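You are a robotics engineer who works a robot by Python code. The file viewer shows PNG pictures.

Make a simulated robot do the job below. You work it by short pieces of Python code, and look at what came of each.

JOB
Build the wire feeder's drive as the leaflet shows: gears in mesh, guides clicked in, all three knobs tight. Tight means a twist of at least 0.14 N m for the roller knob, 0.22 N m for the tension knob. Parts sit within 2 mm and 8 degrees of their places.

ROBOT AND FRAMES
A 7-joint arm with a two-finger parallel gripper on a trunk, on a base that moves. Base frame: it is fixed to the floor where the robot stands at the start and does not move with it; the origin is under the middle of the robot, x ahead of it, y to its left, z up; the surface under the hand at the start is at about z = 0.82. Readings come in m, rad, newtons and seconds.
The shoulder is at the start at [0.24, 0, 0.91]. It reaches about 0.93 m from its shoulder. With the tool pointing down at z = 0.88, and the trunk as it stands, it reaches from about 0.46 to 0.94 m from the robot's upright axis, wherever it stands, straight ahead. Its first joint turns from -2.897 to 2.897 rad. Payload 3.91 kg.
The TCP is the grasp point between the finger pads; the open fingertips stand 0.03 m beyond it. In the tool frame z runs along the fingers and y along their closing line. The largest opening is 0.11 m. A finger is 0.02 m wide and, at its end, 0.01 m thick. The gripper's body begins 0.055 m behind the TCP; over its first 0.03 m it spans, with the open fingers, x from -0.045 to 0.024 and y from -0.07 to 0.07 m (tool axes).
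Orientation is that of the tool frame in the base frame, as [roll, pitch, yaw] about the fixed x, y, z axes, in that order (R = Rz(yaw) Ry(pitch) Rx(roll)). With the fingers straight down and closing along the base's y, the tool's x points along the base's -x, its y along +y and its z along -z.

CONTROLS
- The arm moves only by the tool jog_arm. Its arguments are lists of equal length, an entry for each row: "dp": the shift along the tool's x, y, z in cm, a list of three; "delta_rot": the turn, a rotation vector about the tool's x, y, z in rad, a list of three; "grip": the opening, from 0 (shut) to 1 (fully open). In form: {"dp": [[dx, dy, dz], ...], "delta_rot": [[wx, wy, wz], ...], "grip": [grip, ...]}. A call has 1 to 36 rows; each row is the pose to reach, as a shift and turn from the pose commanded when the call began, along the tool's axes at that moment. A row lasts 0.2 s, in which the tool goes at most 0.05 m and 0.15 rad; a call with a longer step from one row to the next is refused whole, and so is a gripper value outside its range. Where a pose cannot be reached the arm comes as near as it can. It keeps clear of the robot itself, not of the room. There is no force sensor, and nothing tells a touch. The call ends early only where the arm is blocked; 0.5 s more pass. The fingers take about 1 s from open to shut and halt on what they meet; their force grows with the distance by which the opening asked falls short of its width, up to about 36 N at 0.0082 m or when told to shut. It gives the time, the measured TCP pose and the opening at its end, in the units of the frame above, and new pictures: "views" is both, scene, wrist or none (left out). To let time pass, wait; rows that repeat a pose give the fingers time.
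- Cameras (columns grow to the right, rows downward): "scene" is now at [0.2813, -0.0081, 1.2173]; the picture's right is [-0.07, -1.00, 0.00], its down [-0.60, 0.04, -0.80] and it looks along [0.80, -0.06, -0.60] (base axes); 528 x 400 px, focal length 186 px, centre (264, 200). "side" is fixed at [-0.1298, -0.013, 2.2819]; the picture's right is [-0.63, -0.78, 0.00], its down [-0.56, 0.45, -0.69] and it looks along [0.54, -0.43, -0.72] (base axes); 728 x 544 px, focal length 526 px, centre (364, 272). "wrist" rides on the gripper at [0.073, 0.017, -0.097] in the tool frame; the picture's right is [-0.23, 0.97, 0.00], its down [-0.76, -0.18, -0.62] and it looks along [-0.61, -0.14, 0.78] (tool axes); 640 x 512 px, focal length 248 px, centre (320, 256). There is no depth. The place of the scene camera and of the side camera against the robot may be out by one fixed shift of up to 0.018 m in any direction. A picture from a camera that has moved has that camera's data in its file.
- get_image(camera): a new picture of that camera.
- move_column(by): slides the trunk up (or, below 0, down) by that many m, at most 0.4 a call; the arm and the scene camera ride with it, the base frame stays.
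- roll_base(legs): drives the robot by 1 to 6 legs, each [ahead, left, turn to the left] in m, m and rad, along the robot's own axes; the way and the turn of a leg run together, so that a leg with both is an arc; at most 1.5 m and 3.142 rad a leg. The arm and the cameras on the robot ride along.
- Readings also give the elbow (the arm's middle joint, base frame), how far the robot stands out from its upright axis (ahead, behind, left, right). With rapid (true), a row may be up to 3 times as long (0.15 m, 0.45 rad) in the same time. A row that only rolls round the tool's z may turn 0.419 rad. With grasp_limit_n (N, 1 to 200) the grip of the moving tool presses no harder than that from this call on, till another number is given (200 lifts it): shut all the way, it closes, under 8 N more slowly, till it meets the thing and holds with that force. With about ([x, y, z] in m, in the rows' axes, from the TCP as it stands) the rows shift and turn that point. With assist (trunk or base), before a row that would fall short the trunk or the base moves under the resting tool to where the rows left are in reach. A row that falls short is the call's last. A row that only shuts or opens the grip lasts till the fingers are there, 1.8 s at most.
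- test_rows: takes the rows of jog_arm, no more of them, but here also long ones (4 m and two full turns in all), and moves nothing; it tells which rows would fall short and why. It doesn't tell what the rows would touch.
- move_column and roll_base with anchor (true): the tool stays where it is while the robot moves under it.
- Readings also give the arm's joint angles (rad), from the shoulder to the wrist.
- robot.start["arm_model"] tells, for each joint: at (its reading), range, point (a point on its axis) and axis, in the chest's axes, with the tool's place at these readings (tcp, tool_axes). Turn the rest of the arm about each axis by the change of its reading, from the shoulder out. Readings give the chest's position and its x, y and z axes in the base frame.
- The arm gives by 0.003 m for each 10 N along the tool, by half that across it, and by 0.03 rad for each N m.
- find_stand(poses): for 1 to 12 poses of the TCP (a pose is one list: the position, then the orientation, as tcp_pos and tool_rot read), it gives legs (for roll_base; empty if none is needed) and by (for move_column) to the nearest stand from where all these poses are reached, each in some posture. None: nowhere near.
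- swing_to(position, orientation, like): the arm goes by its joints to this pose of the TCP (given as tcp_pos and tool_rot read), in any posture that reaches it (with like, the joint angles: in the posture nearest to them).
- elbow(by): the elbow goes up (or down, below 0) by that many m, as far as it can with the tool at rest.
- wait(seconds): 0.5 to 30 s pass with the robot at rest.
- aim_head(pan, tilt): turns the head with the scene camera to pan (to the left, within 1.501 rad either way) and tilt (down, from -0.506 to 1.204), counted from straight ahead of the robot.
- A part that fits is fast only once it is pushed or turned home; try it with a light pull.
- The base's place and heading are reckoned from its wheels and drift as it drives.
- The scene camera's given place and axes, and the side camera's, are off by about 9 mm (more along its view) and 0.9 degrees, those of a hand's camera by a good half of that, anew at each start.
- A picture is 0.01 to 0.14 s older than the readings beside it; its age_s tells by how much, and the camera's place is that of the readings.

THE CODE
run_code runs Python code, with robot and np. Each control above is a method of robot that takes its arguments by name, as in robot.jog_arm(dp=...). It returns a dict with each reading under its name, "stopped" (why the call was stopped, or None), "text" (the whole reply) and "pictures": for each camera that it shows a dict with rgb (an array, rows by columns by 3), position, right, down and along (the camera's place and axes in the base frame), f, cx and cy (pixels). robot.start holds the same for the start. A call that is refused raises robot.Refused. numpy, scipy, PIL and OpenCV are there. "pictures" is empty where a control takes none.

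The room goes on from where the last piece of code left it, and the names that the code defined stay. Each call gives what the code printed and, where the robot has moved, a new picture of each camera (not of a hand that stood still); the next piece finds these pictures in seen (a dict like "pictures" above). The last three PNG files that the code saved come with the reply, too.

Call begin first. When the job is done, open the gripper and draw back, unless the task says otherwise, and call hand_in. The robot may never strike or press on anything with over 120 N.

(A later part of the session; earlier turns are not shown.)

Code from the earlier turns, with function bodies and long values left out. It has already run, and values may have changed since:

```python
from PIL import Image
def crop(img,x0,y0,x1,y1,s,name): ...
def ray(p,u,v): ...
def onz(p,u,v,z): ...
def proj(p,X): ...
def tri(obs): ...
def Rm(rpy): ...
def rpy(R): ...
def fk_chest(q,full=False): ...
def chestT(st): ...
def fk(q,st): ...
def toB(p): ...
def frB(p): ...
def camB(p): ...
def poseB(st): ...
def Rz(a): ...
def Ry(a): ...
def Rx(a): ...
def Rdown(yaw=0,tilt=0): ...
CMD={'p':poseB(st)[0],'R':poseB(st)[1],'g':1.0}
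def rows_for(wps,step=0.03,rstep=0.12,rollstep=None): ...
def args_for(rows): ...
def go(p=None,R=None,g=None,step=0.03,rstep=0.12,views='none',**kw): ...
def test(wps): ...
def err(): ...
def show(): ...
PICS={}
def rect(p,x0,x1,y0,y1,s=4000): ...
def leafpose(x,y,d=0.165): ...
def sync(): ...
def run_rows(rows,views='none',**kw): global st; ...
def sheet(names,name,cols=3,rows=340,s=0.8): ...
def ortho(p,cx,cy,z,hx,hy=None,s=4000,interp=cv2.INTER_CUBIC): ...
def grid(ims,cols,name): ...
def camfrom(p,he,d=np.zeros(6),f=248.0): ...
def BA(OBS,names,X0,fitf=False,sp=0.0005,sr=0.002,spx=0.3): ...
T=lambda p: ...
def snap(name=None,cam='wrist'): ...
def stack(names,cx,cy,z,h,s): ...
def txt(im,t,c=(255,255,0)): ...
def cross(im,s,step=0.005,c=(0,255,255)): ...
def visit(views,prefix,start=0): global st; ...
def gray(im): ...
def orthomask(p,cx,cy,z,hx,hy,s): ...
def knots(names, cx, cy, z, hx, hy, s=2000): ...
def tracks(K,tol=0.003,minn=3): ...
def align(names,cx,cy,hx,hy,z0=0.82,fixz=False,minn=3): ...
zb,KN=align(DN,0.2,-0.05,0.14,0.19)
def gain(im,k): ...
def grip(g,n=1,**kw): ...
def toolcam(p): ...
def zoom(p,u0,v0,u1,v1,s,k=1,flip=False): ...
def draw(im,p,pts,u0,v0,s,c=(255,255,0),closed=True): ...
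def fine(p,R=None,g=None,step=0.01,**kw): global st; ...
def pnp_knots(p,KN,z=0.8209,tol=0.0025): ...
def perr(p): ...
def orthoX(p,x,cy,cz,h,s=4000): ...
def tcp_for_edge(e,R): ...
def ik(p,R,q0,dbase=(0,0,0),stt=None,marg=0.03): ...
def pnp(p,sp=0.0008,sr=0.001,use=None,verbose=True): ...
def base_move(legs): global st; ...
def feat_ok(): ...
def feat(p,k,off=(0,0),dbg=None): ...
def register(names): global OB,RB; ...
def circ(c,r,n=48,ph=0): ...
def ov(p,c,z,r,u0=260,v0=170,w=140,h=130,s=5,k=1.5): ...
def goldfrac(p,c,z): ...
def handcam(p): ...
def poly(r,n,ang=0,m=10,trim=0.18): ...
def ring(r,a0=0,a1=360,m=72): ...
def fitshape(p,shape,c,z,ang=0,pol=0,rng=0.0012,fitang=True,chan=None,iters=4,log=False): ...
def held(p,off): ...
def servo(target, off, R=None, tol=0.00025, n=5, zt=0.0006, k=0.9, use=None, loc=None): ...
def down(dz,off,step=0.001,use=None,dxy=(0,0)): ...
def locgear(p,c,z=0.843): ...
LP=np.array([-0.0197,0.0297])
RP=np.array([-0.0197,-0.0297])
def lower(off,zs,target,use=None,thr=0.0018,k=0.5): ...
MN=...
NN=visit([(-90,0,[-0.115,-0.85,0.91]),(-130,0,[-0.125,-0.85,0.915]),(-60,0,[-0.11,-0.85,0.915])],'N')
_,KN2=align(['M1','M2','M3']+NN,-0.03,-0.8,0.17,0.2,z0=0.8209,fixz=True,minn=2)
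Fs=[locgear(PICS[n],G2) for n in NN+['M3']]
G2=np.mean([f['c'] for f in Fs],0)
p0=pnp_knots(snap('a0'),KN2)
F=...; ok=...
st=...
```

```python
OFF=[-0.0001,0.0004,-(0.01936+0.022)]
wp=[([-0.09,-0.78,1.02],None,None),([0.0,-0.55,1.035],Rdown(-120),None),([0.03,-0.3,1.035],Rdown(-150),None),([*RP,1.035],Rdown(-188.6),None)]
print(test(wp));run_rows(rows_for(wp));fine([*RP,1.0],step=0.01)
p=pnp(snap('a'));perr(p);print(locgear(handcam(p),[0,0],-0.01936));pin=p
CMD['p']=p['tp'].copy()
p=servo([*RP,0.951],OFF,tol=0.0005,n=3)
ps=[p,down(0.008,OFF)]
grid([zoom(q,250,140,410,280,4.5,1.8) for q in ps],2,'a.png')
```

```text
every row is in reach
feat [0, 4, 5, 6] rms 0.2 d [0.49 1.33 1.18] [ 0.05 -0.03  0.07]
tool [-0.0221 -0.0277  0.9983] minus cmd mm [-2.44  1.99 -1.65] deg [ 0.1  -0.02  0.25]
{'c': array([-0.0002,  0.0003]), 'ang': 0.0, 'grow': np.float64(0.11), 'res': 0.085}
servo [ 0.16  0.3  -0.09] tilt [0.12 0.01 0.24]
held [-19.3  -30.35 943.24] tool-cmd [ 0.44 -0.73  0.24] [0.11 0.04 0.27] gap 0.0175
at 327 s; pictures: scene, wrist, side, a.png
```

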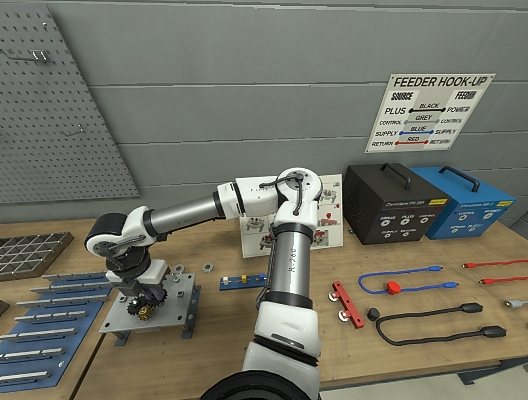

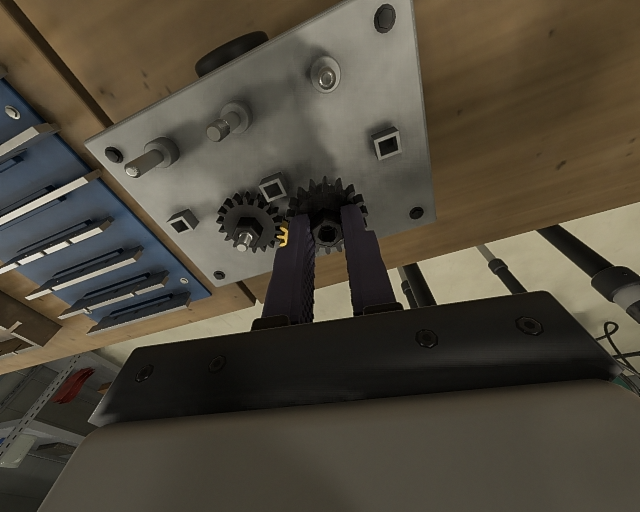

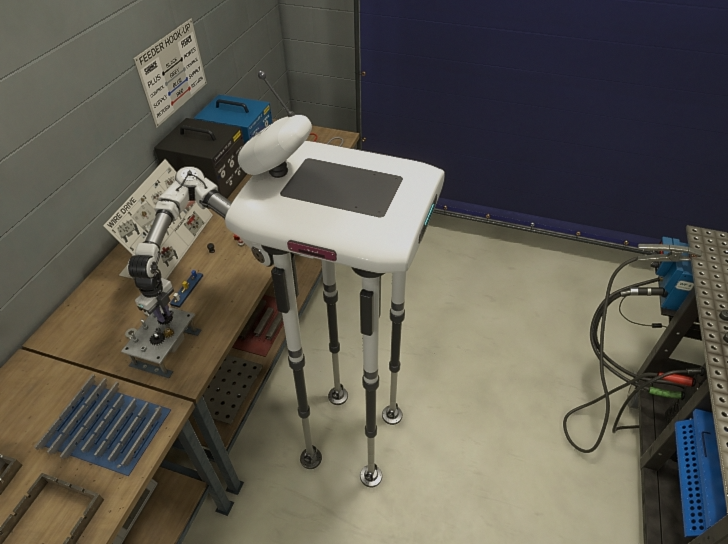

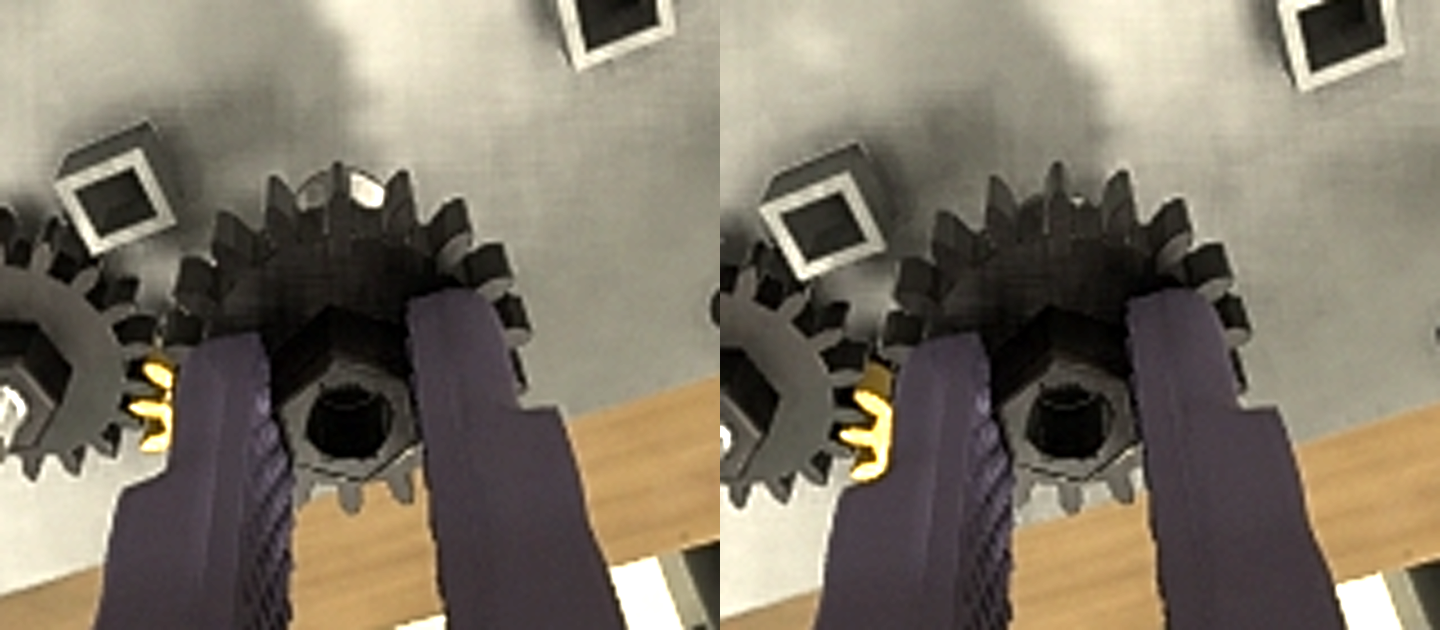

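```python
ps=lower(OFF,[0.9375,0.932,0.926,0.921,0.916,0.913,0.911],RP)
if held(ps[-1],OFF)[2]<0.9145:
    fine(CMD['p']+[0,0,0.002],step=0.001);grip(0.225);go(CMD['p']+[0,0,0.035],step=0.005);grip(0.6)
    KN_=visit([(-180,0,[-0.07,0.0,1.01]),(-100,0,[-0.02,-0.04,1.01])],'K')
    for n in KN_: PICS[n]=pnp(PICS[n])
    grid([cross(gain(ortho(PICS[n],-0.025,0,z,0.04,0.06,s=6400),1.7),6400) for z in (0.9235,0.9355) for n in KN_],2,'a.png')
```

```text
held [-19.06 -30.16 938.18] tool-cmd [ 0.89 -0.84  0.68] [0.1  0.11 0.24] gap 0.0175
held [-20.09 -29.54 932.32] tool-cmd [ 0.18 -0.44  0.32] [0.08 0.11 0.25] gap 0.0175
held [-20.04 -29.37 926.37] tool-cmd [ 0.13 -0.22  0.38] [0.12 0.25 0.25] gap 0.0175
held [-20.03 -29.33 921.22] tool-cmd [-0.2  -0.02  0.22] [0.12 0.02 0.26] gap 0.0175
held [-19.99 -29.53 916.39] tool-cmd [-0.13 -0.11  0.39] [0.23 0.28 0.33] gap 0.0175
held [-20.08 -29.46 913.61] tool-cmd [-0.38  0.04  0.61] [0.24 0.27 0.26] gap 0.0175
held [-20.14 -29.63 913.08] tool-cmd [-0.69 -0.1   2.08] [0.35 0.17 0.29] gap 0.0175
held up
t 347.2 p [-0.0715  0.0005  1.0091] err mm [-1.5  0.5 -0.9] deg [-0.03  0.11  0.03] gap 0.0657 q [0.265, 1.868, -1.47, 2.238, -1.274, 1.466, 1.95]
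t 350.4 p [-0.0198 -0.0386  1.0101] err mm [0.2 1.4 0.1] deg [-0.02  0.21 -0.16] gap 0.0657 q [0.401, 1.705, -1.401, 2.21, -1.358, 1.625, 0.408]
feat [2, 3, 4, 5, 6] rms 0.13 d [0.55 0.32 0.53] [ 0.04 -0.01 -0.  ]
feat [3, 5, 6] rms 0.05 d [0.99 0.46 0.43] [-0.   -0.    0.02]
at 350 s; pictures: scene, wrist, side, a.png
```

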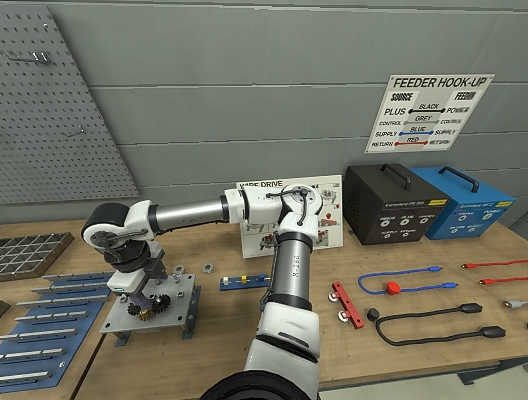

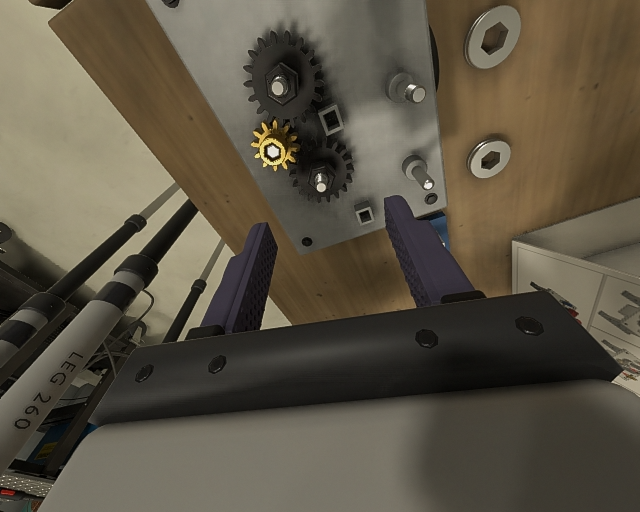

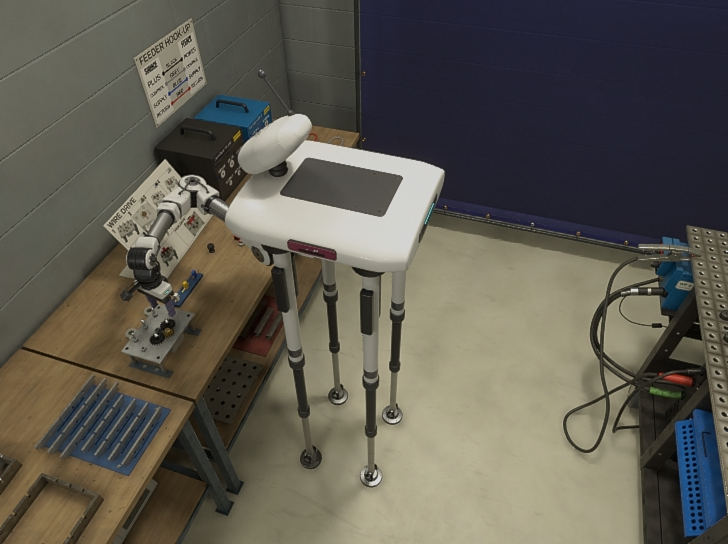

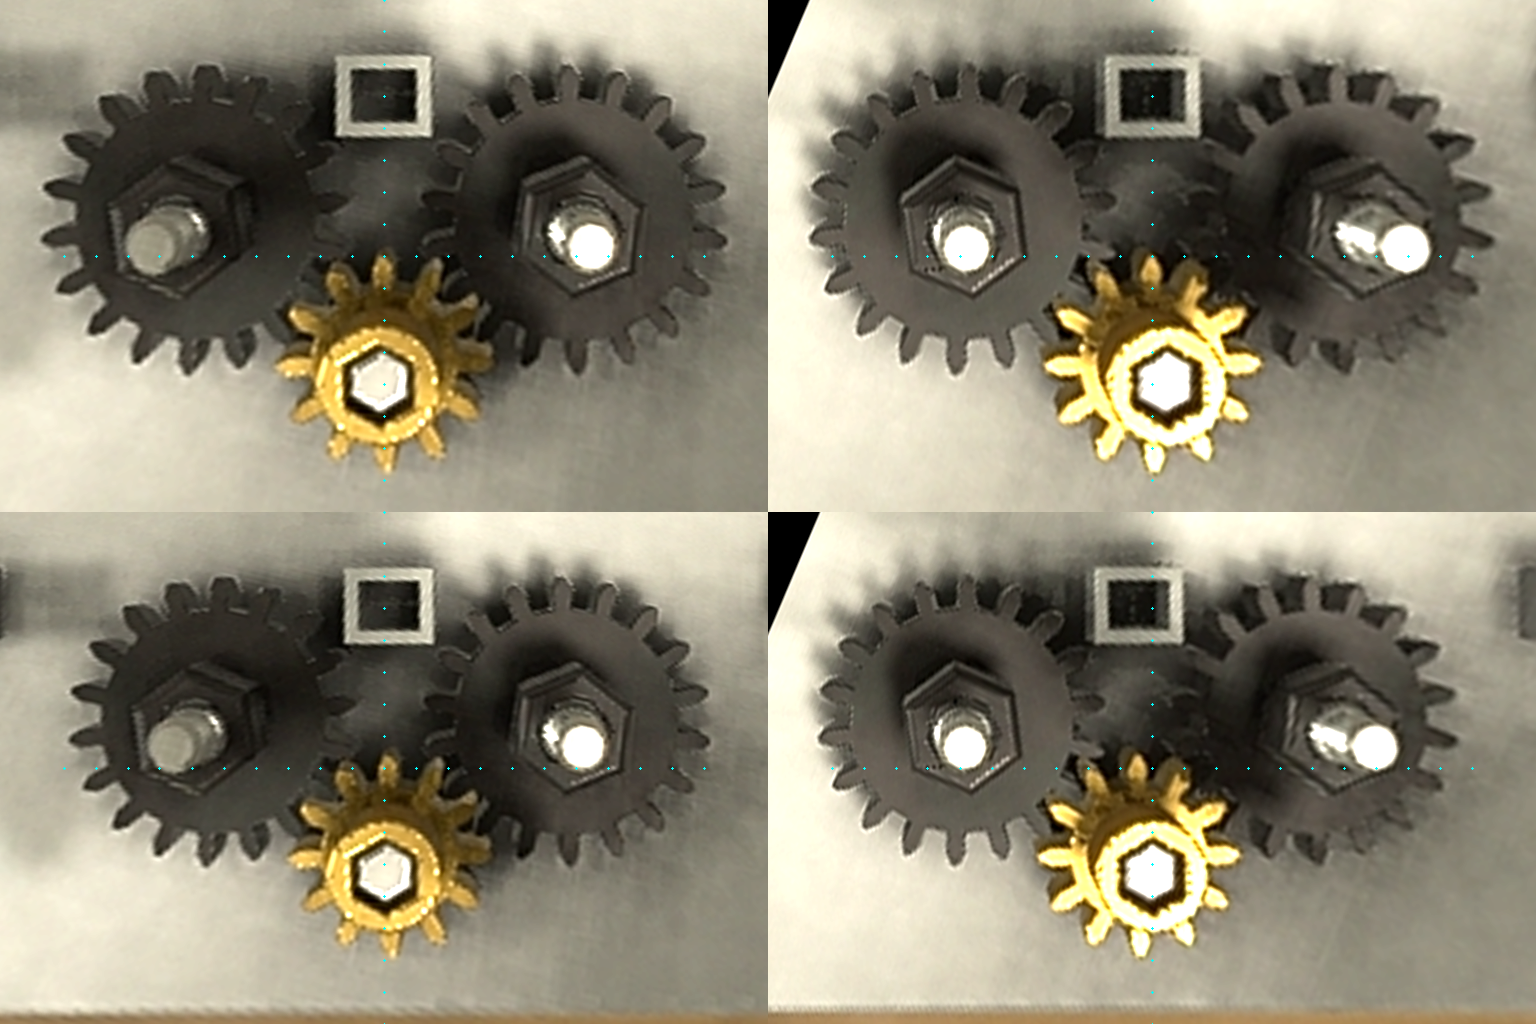

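```python
for n in KN_:
    print(n,fitshape(PICS[n],poly(0.0097,6),LP,0.935,ang=7.7,rng=0.0007,log=True),fitshape(PICS[n],poly(0.0097,6),RP,0.935,ang=-8.4,rng=0.0007,log=True))
def locroller(p,c,ang,z=0.833,rng=0.0015): return fitshape(p,poly(0.0107,6),c,z,ang=ang,pol=1,log=True,rng=rng)
for n in ['D1','D2','D3','H0','H2']: print(n,locroller(PICS[n],[0.143,-0.012],6),locroller(PICS[n],[0.141,-0.1185],29))
RA=np.array([0.143,-0.012])
go([0.1,-0.02,1.02],Rdown(-150));go([*RA,0.99],Rdown(-181.5),0.5);go([*RA,0.89],step=0.02)
fine([*RA,0.872],step=0.005);p0=pnp_knots(snap('a0'),KN);perr(p0);F=locroller(p0,RA,6);print(F)
Image.fromarray(ov(p0,F['c'],0.833,0.0198,k=1)).save('a.png')
```

```text
K0 {'c': array([-0.0193,  0.0297]), 'ang': 6.74, 'grow': np.float64(0.54), 'res': 0.09} {'c': array([-0.0195, -0.0293]), 'ang': -6.76, 'grow': np.float64(-0.38), 'res': 0.091}
K1 {'c': array([-0.0187,  0.0294]), 'ang': 7.07, 'grow': np.float64(0.08), 'res': 0.052} {'c': array([-0.0195, -0.0292]), 'ang': -8.22, 'grow': np.float64(-0.32), 'res': 0.163}
D1 {'c': array([ 0.1435, -0.0122]), 'ang': 7.8, 'grow': np.float64(-0.33), 'res': 0.066} {'c': array([ 0.1413, -0.1176]), 'ang': 28.02, 'grow': np.float64(-0.23), 'res': 0.062}
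D2 {'c': array([ 0.1435, -0.0121]), 'ang': 8.01, 'grow': np.float64(-0.34), 'res': 0.069} {'c': array([ 0.1411, -0.1176]), 'ang': 27.77, 'grow': np.float64(-0.37), 'res': 0.072}
D3 {'c': array([ 0.1435, -0.0122]), 'ang': 8.19, 'grow': np.float64(-0.44), 'res': 0.064} {'c': array([ 0.1412, -0.1176]), 'ang': 28.35, 'grow': np.float64(-0.42), 'res': 0.071}
H0 {'c': array([ 0.1435, -0.0122]), 'ang': 8.18, 'grow': np.float64(-0.3), 'res': 0.061} {'c': array([ 0.1412, -0.1176]), 'ang': 27.71, 'grow': np.float64(-0.24), 'res': 0.062}
H2 {'c': array([ 0.1435, -0.0122]), 'ang': 8.15, 'grow': np.float64(-0.34), 'res': 0.067} {'c': array([ 0.1412, -0.1176]), 'ang': 27.96, 'grow': np.float64(-0.28), 'res': 0.062}
knots 12 d [0.81 0.75 0.88]
tool [ 0.1433 -0.0121  0.8717] minus cmd mm [ 0.3  -0.13 -0.28] deg [-0.26 -0.1   0.31]
{'c': array([ 0.1436, -0.0122]), 'ang': 8.05, 'grow': np.float64(-0.39), 'res': 0.055}
at 357 s; pictures: scene, wrist, side, a.png
```

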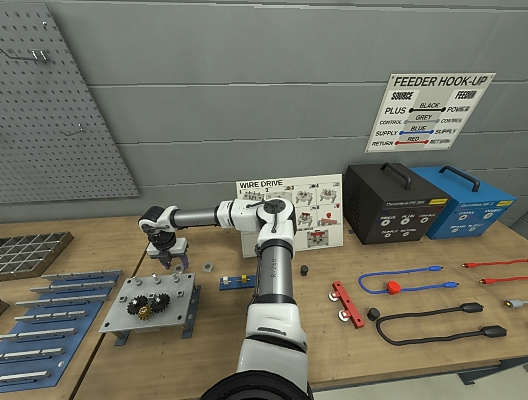

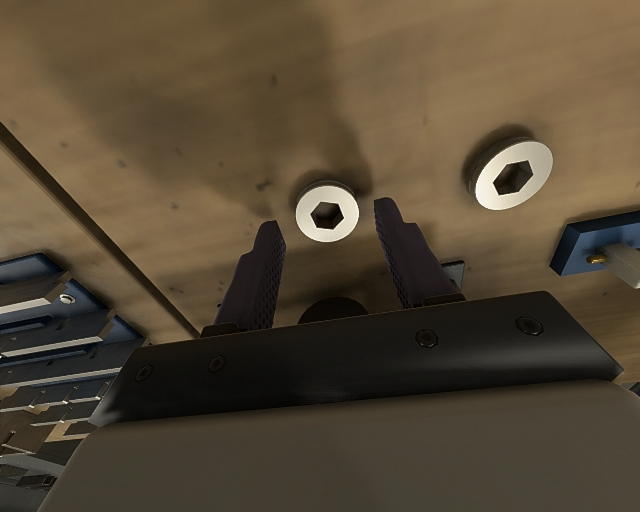

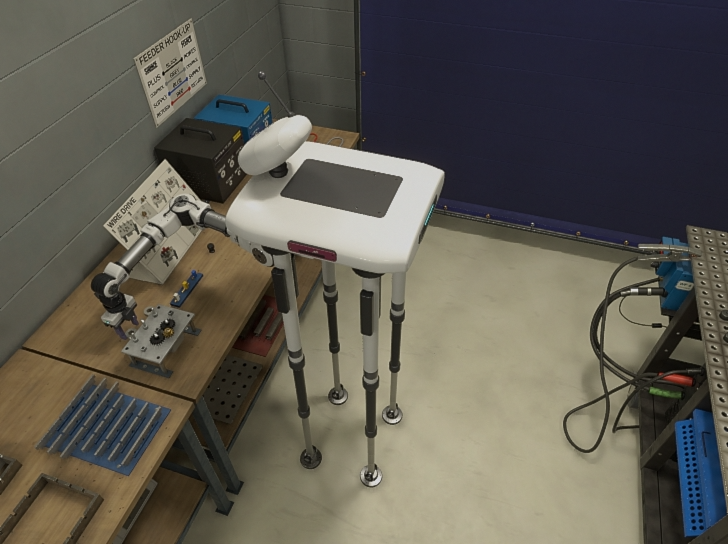

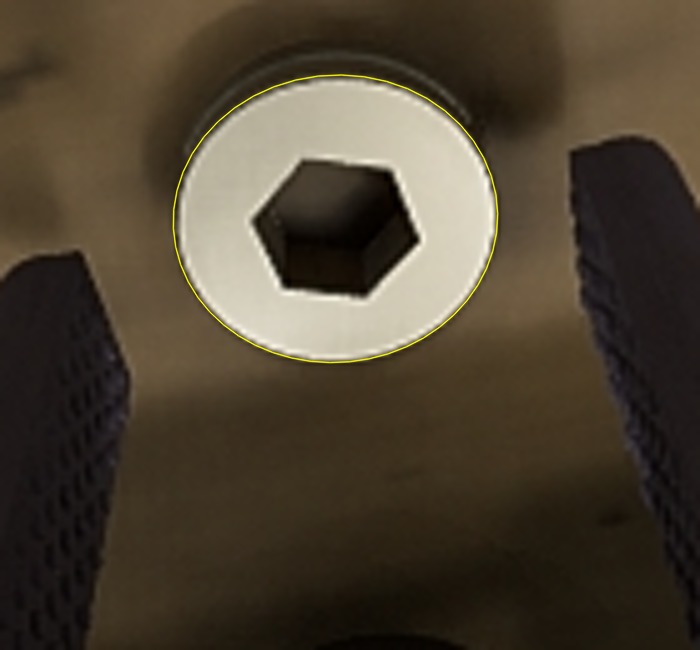

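```python
def pick_roller(c,ang,kn):
    global st
    fine([*c,0.8528],step=0.002);p1=pnp_knots(snap('a1'),kn);perr(p1);F=locroller(p1,c,ang);print(F)
    assert np.linalg.norm(F['c']-c)<0.001 and F['res']<0.2
    grip(0.0);st=robot.wait(seconds=0.5);show();p1=pnp_knots(snap('a1'),kn);perr(p1)
    zt=p1['tp'][2]-0.833;print('zt',zt)
    yaw=np.degrees(np.arctan2(p1['tR'][1,0],p1['tR'][0,0]))
    go([*c,0.875],step=0.003);fine([*c,0.96],step=0.02);p2=snap('a2')
    for q in (p1,p2): F=locroller(handcam(q),[0,0],ang-yaw,-zt);print(F)
    return F,zt
RA=F['c'];FH,zt=pick_roller(RA,8,KN)
OFF=[FH['c'][0],FH['c'][1],-(zt+0.012)];yaw=-180+7.2-FH['ang'];print(OFF,yaw)
go([*RA,1.03]);go([*LP,1.03],Rdown(yaw));fine([*LP,0.995],step=0.01)
p=pnp(snap('a'));perr(p);print(locroller(handcam(p),[0,0],FH['ang'],-zt))
Image.fromarray(zoom(p,230,130,430,290,4.5,1.2)).save('a.png')
```

```text
knots 8 d [1.86 1.14 0.76]
tool [ 0.1439 -0.0121  0.8532] minus cmd mm [0.21 0.15 0.36] deg [-0.27 -0.12  0.28]
{'c': array([ 0.1436, -0.0122]), 'ang': 8.42, 'grow': np.float64(-0.38), 'res': 0.062}
t 361.5 p [ 0.1436 -0.0124  0.8517] err mm [-0.  -0.2 -1.1] deg [-0.21 -0.05  0.27] gap 0.0387 q [0.271, 1.583, -1.766, 1.684, -1.583, 1.379, 1.414]
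knots 8 d [2.   1.12 0.65]
tool [ 0.144  -0.0121  0.8531] minus cmd mm [0.3  0.12 0.35] deg [-0.22 -0.13  0.31]
zt 0.02014537625377355
{'c': array([-0.0003,  0.0004]), 'ang': 9.95, 'grow': np.float64(-0.37), 'res': 0.066}
{'c': array([-0.0003,  0.0003]), 'ang': 9.41, 'grow': np.float64(-0.28), 'res': 0.061}
[np.float64(-0.00034040069178378616), np.float64(0.00028203223079742993), np.float64(-0.03214537625377355)] -182.21
feat [0, 4, 5, 6] rms 0.09 d [ 0.66 -0.3   0.03] [ 0.04 -0.01  0.03]
tool [-0.0198  0.0295  0.9948] minus cmd mm [-0.12 -0.18 -0.23] deg [-0.3  -0.   -0.01]
{'c': array([-0.0003,  0.0003]), 'ang': 9.0, 'grow': np.float64(-0.23), 'res': 0.063}
at 370 s; pictures: scene, wrist, side, a.png
```

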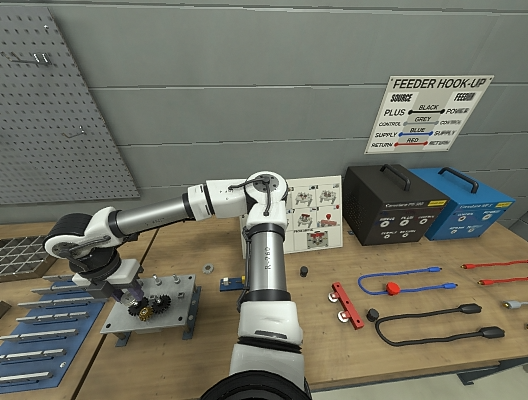

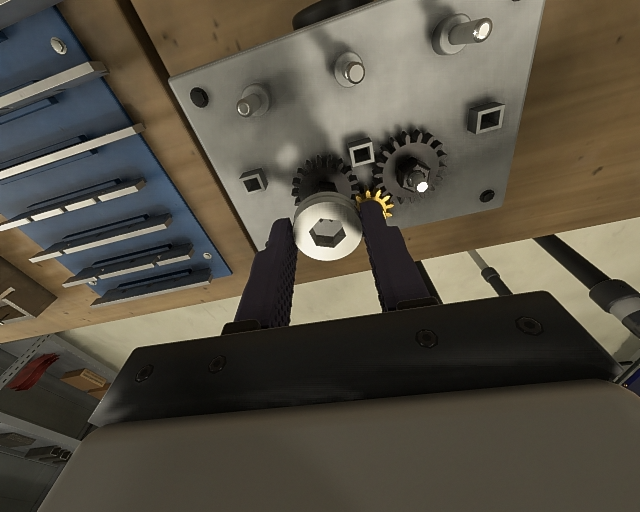

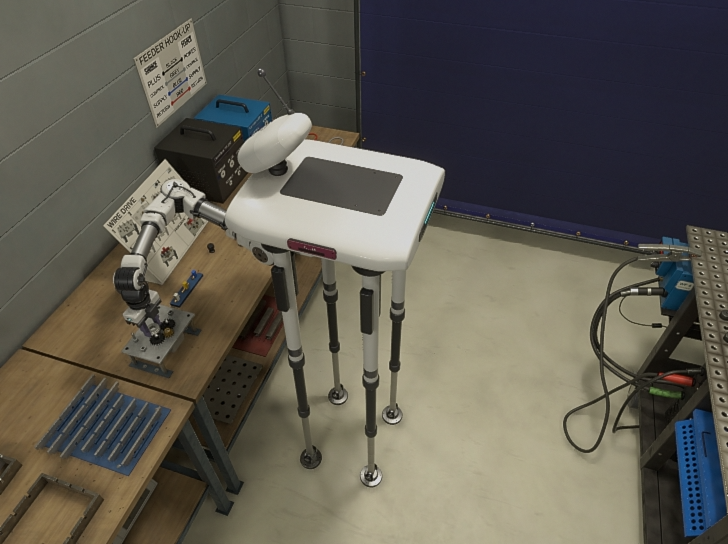

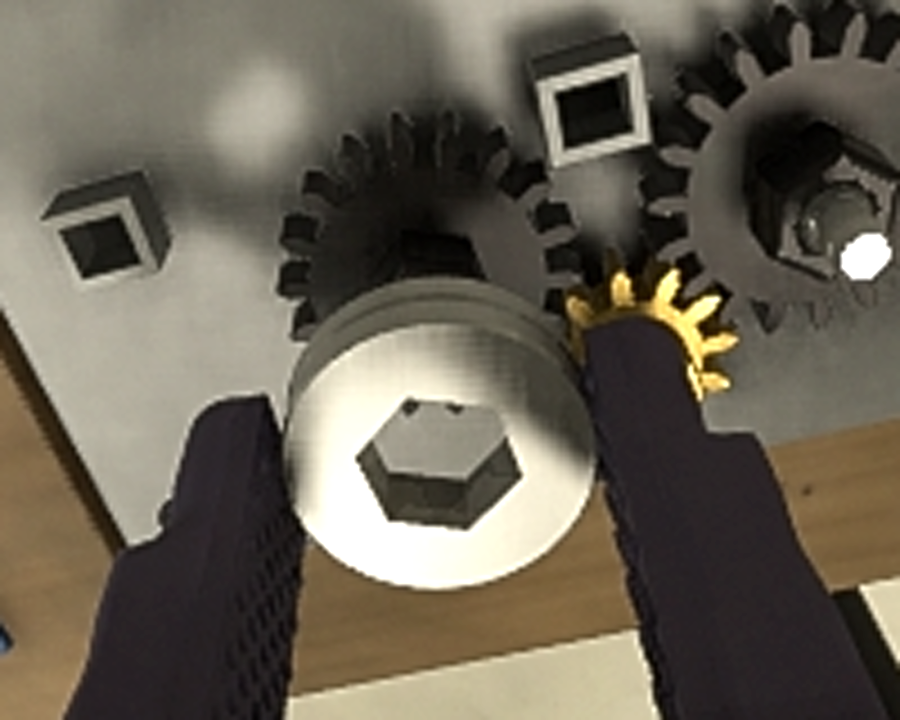

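```python
CMD['p']=p['tp'].copy();T_=np.array([-0.0195,0.0296])
fine([*T_,0.984],step=0.004)
p=servo([*T_,0.9375],OFF,tol=0.0004,n=4)
ps=[p]+lower(OFF,[0.934,0.931,0.927,0.9235,0.9215],T_)
grid([zoom(q,250,140,410,280,3.2,1.2) for q in ps],3,'a.png')
```

```text
servo [ 0.18 -1.3   0.03] tilt [-0.28 -0.01 -0.04]
servo [ 0.33 -0.25 -0.06] tilt [-0.22  0.   -0.02]
servo [-0.59 -0.27  0.17] tilt [-0.23 -0.02 -0.03]
servo [-0.48  0.84 -0.19] tilt [-0.33 -0.05 -0.01]
held [-19.75  30.43 934.92] tool-cmd [-0.59 -0.18  0.92] [-0.36 -0.03 -0.01] gap 0.0387
held [-19.35  29.69 932.47] tool-cmd [-0.3  -0.58  1.47] [-0.23 -0.02 -0.03] gap 0.0387
held [-19.51  29.32 928.61] tool-cmd [-0.37 -0.95  1.61] [-0.16  0.01  0.01] gap 0.0387
held [-19.36  29.6  924.84] tool-cmd [-0.12 -0.77  1.34] [-0.22  0.19  0.01] gap 0.0387
held [-19.45  29.39 923.01] tool-cmd [-0.29 -1.    1.51] [-0.17 -0.06 -0.08] gap 0.0387
at 383 s; pictures: scene, wrist, side, a.png
```

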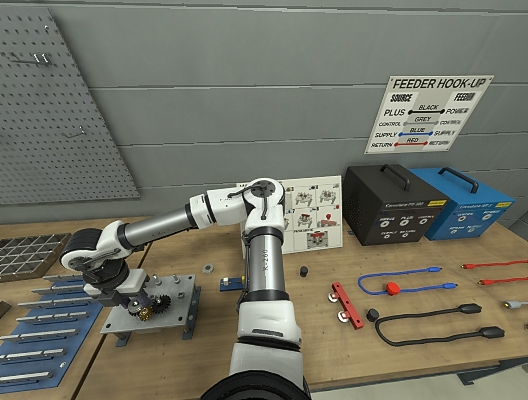

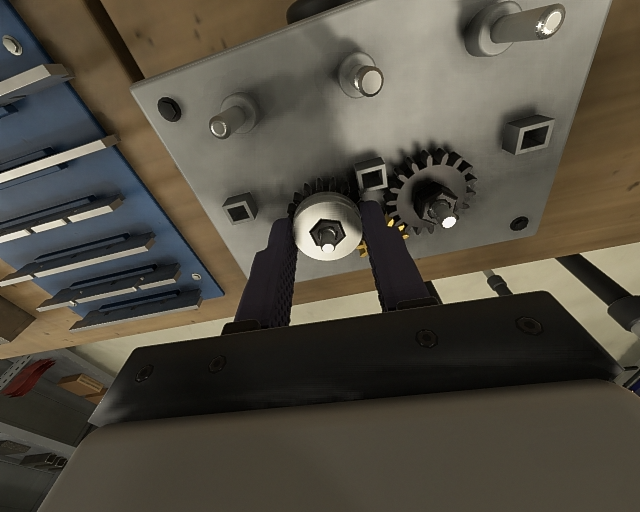

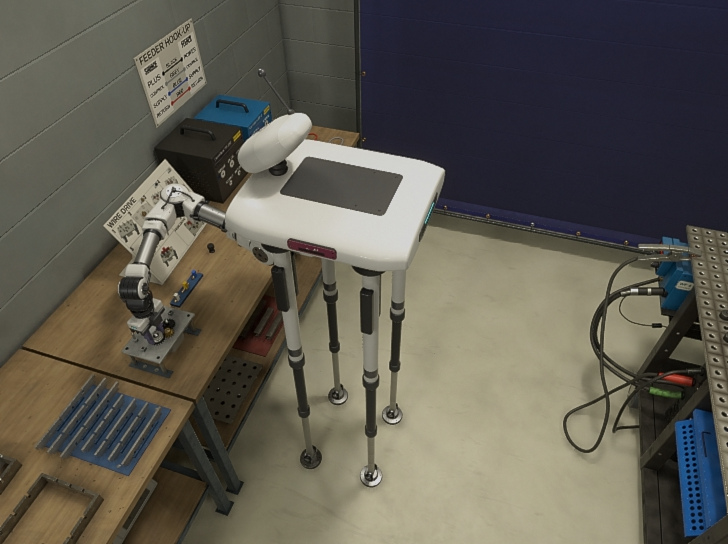

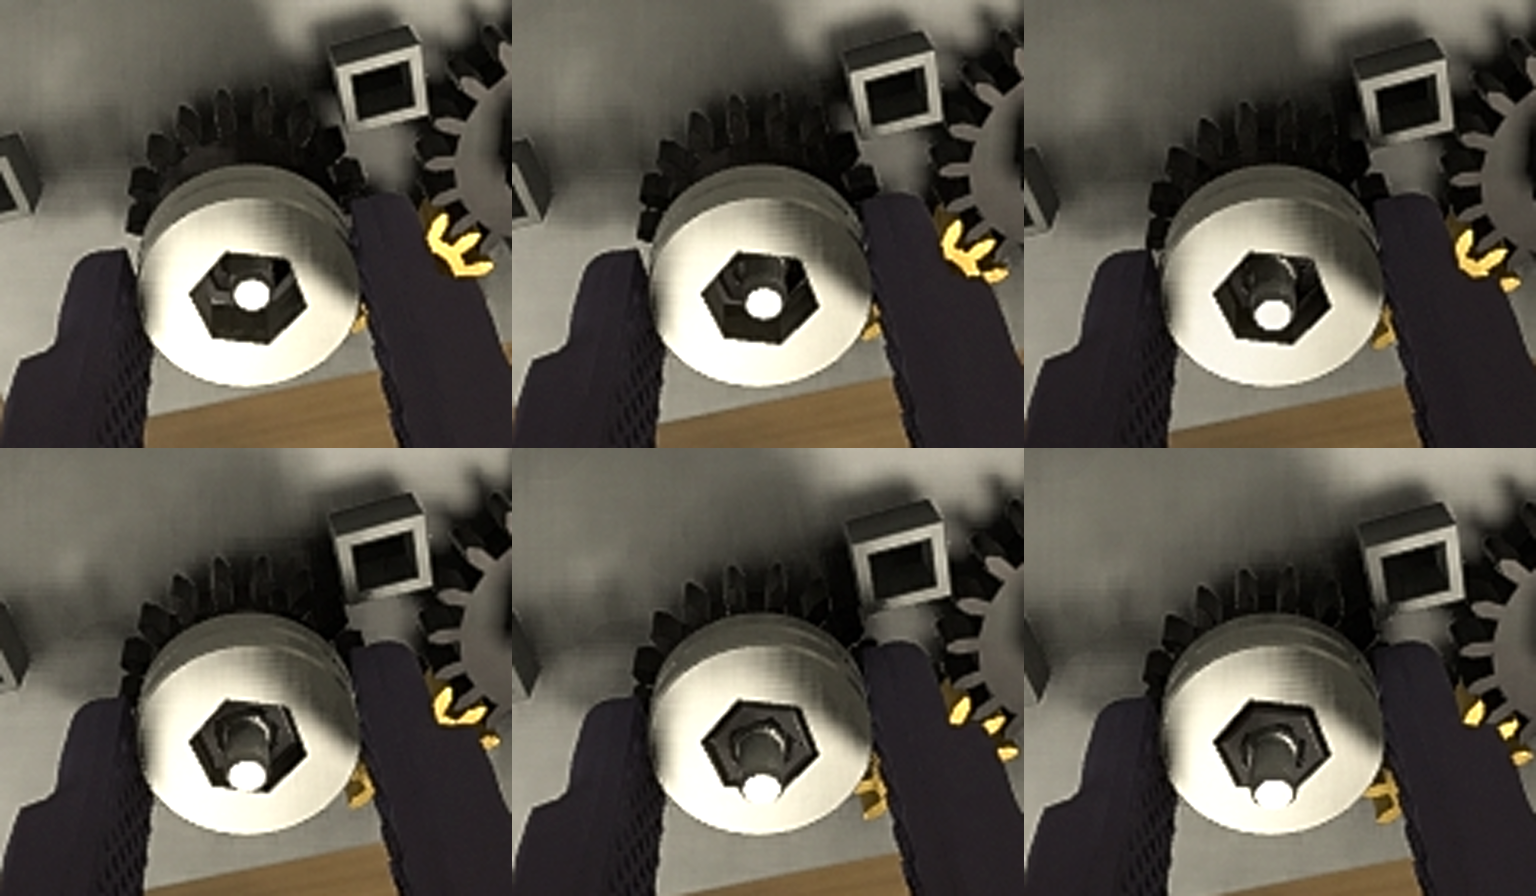

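```python
p=down(0.0012,OFF)
fine(CMD['p']+[0,0,0.0015],step=0.001);grip(0.41);go(CMD['p']+[0,0,0.035],step=0.005)
fine([-0.06,0.0,1.02]);p=pnp(snap('a'));print(locroller(p,LP,7.5,0.935),fitshape(p,ring(0.0197),LP,0.935,pol=-1,fitang=False))
print(fitshape(p,poly(0.0097,6),RP,0.935,ang=-8.4,rng=0.0007,log=True))
Image.fromarray(cross(gain(ortho(p,-0.025,0,0.935,0.04,0.06,s=6400),1.4),6400)).save('b.png')
CMD['p']=p['tp'].copy()
RB_=np.array([0.1412,-0.1176])
go([0.1,-0.09,1.02],Rdown(-204),0.5);go([*RB_,0.98]);go([*RB_,0.89],step=0.02)
fine([*RB_,0.872],step=0.005);p0=pnp_knots(snap('a0'),KN);perr(p0);F=locroller(p0,RB_,28);print(F)
Image.fromarray(ov(p0,F['c'],0.833,0.0198,k=1)).save('a.png')
```

```text
held [-19.47  29.39 923.02] tool-cmd [-0.31 -1.02  2.72] [-0.15 -0.08 -0.08] gap 0.0387
feat [0, 2, 3, 4, 6] rms 0.14 d [0.89 0.92 0.96] [ 0.03 -0.05  0.06]
{'c': array([-0.0194,  0.0297]), 'ang': 7.18, 'grow': np.float64(-0.35), 'res': 0.059} {'c': array([-0.0189,  0.0296]), 'ang': 0.0, 'grow': np.float64(-0.17), 'res': 0.156}
{'c': array([-0.0189, -0.0295]), 'ang': -7.7, 'grow': np.float64(-0.05), 'res': 0.133}
knots 3 d [1.47 1.33 0.95]
tool [ 0.1391 -0.118   0.8729] minus cmd mm [-2.1  -0.4   0.89] deg [0.06 0.08 0.05]
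{'c': array([ 0.1409, -0.1178]), 'ang': 28.73, 'grow': np.float64(-0.34), 'res': 0.067}
at 396 s; pictures: scene, wrist, side, b.png, a.png
```

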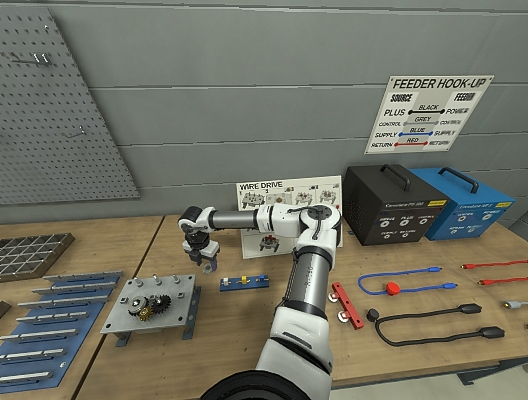

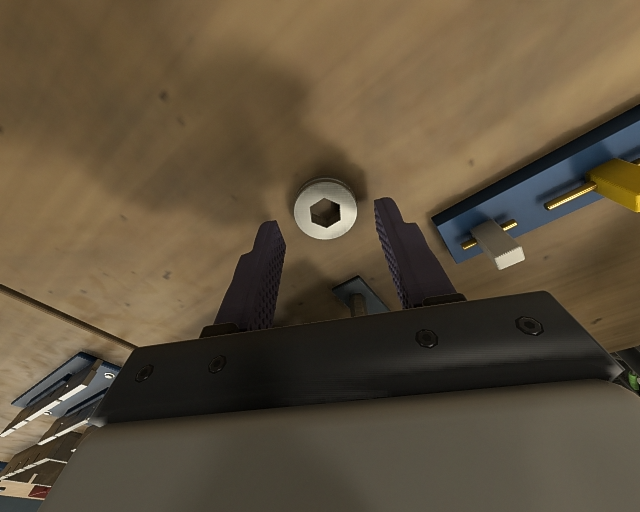

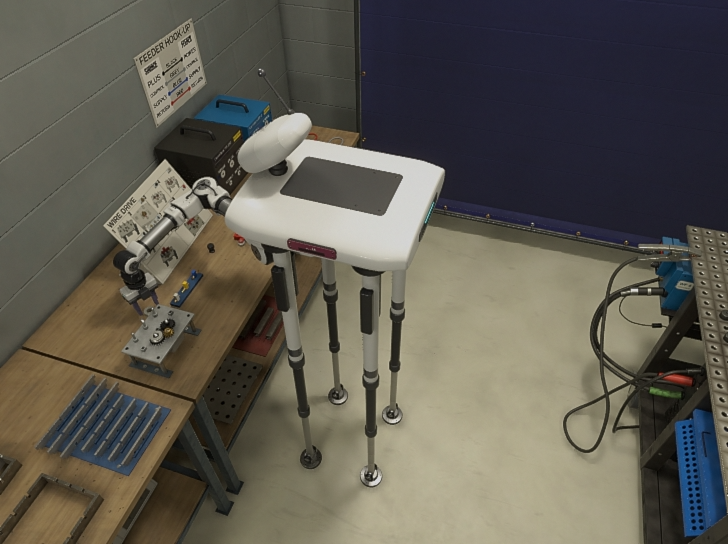

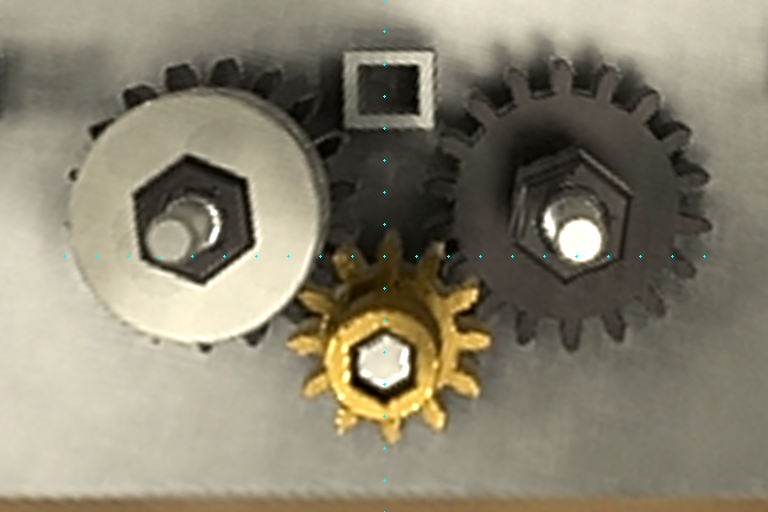

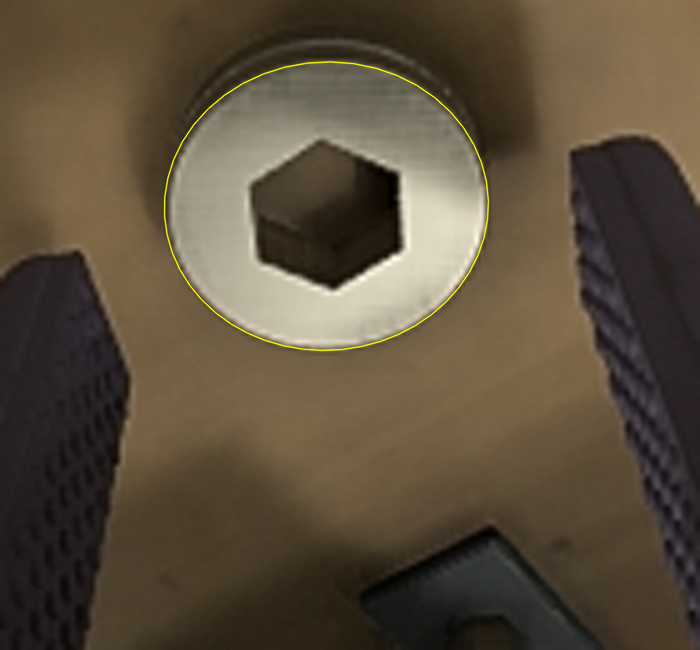

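```python
CMD['p']=p0['tp'].copy();RB_=F['c'];FH,zt=pick_roller(RB_,28.3,KN)
OFF=[FH['c'][0],FH['c'][1],-(zt+0.012)];a=(FH['ang']+30)%60-30;yaw=-180-7.9-a;print(OFF,yaw)
go([*RB_,1.03]);go([*RP,1.03],Rdown(yaw));fine([*RP,0.995],step=0.01)
p=pnp(snap('a'));perr(p);print(locroller(handcam(p),[0,0],FH['ang'],-zt),fitshape(handcam(p),ring(0.0197,-50,50),[0,0],-zt,pol=-1,fitang=False))
Image.fromarray(zoom(p,230,130,430,290,4.5,1.2)).save('a.png')
```

```text
knots 5 d [-0.29  1.02  1.59]
tool [ 0.1414 -0.1168  0.8527] minus cmd mm [ 0.51  0.97 -0.08] deg [-0.63  0.06  0.08]
{'c': array([ 0.1417, -0.1175]), 'ang': 28.21, 'grow': np.float64(-0.38), 'res': 0.061}
t 400.7 p [ 0.1412 -0.1174  0.8518] err mm [ 0.3  0.4 -1. ] deg [-0.01  0.07 -0.03] gap 0.0389 q [0.55, 1.585, -1.778, 1.868, -1.618, 1.368, 1.717]
knots 5 d [-0.34  0.8   1.7 ]
tool [ 0.1413 -0.117   0.8528] minus cmd mm [0.39 0.81 0.02] deg [-0.49  0.07  0.06]
zt 0.019822573765712392
{'c': array([0.0004, 0.0004]), 'ang': 52.42, 'grow': np.float64(-0.38), 'res': 0.061}
{'c': array([0.0004, 0.0003]), 'ang': 52.36, 'grow': np.float64(-0.23), 'res': 0.061}
[np.float64(0.00039147749067793263), np.float64(0.00026436909482912364), np.float64(-0.03182257376571239)] -180.26
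feat [1, 3, 4, 5, 6] rms 0.12 d [0.53 2.11 0.31] [ 0.03  0.02 -0.01]
tool [-0.0185 -0.0298  0.9943] minus cmd mm [ 1.18 -0.13 -0.73] deg [-0.09  0.23  0.24]
{'c': array([0.0003, 0.0002]), 'ang': 52.25, 'grow': np.float64(-0.28), 'res': 0.06} {'c': array([-0.0033, -0.0002]), 'ang': 0.0, 'grow': np.float64(3.07), 'res': 0.145}
at 409 s; pictures: scene, wrist, side, a.png
```

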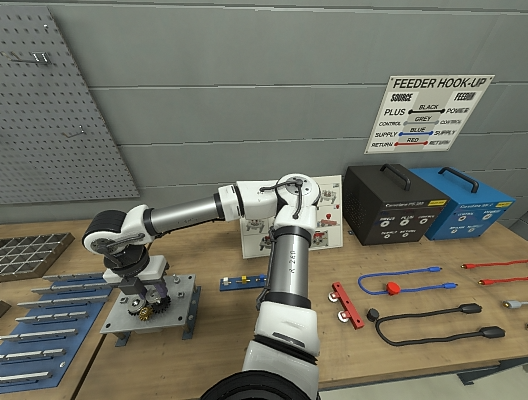

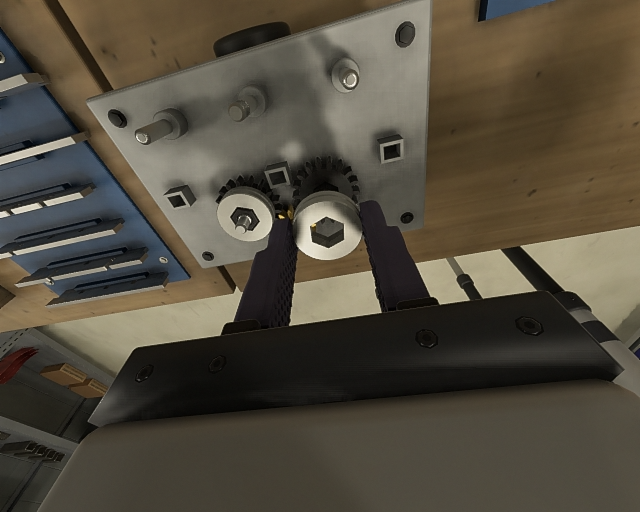

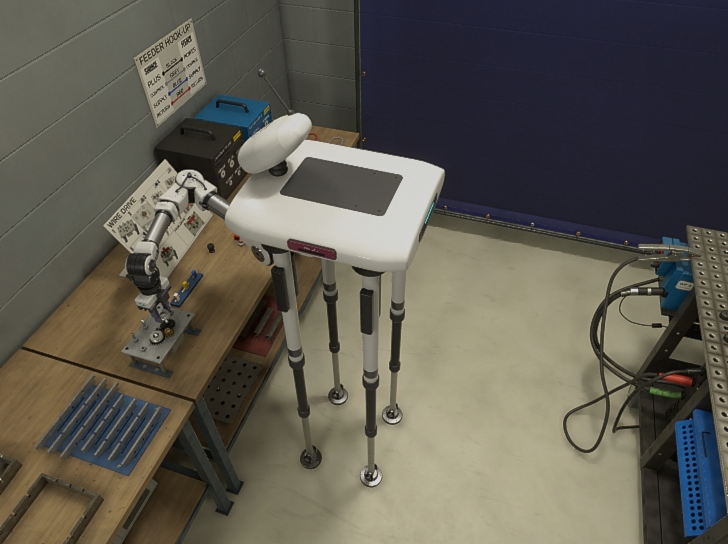

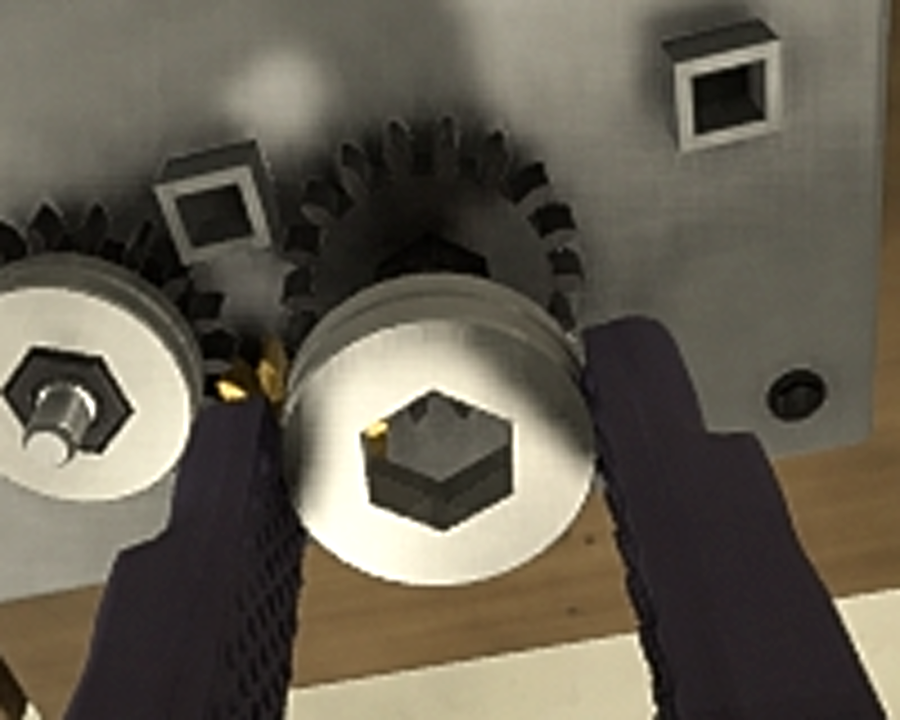

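```python
CMD['p']=p['tp'].copy();T_=np.array([-0.0195,-0.0295]);OFF[0]=0.0003
fine([*T_,0.984],step=0.004)
p=servo([*T_,0.9375],OFF,tol=0.00055,n=4,k=0.7)
ps=[p]+lower(OFF,[0.934,0.931,0.927,0.9235,0.9215,0.9203],T_,thr=0.0022)
grid([zoom(q,250,140,410,280,2.4,1.2) for q in ps],4,'a.png')
```

```text
servo [-0.86  0.37  0.79] tilt [-0.07  0.33  0.24]
servo [ 0.15  0.26 -0.66] tilt [-0.05  0.19  0.22]
servo [0.2  0.28 0.17] tilt [-0.1   0.25  0.23]
held [-19.12 -29.63 933.98] tool-cmd [ 0.09  0.53 -0.02] [-0.14  0.2   0.24] gap 0.0389
held [-19.91 -30.21 932.2 ] tool-cmd [-0.48 -0.13  1.2 ] [-0.12  0.24  0.24] gap 0.0389
held [-19.46 -30.11 927.62] tool-cmd [-0.21 -0.43  0.62] [-0.04  0.29  0.23] gap 0.0389
held [-19.31 -29.27 924.8 ] tool-cmd [-0.07  0.15  1.3 ] [-0.11  0.24  0.27] gap 0.0389
held [-19.36 -29.39 923.32] tool-cmd [-0.11  0.09  1.82] [-0.02  0.1   0.22] gap 0.0389
held [-19.38 -29.36 923.32] tool-cmd [-0.06  0.19  3.02] [-0.04  0.08  0.23] gap 0.0389
held up
at 423 s; pictures: scene, wrist, side, a.png
```

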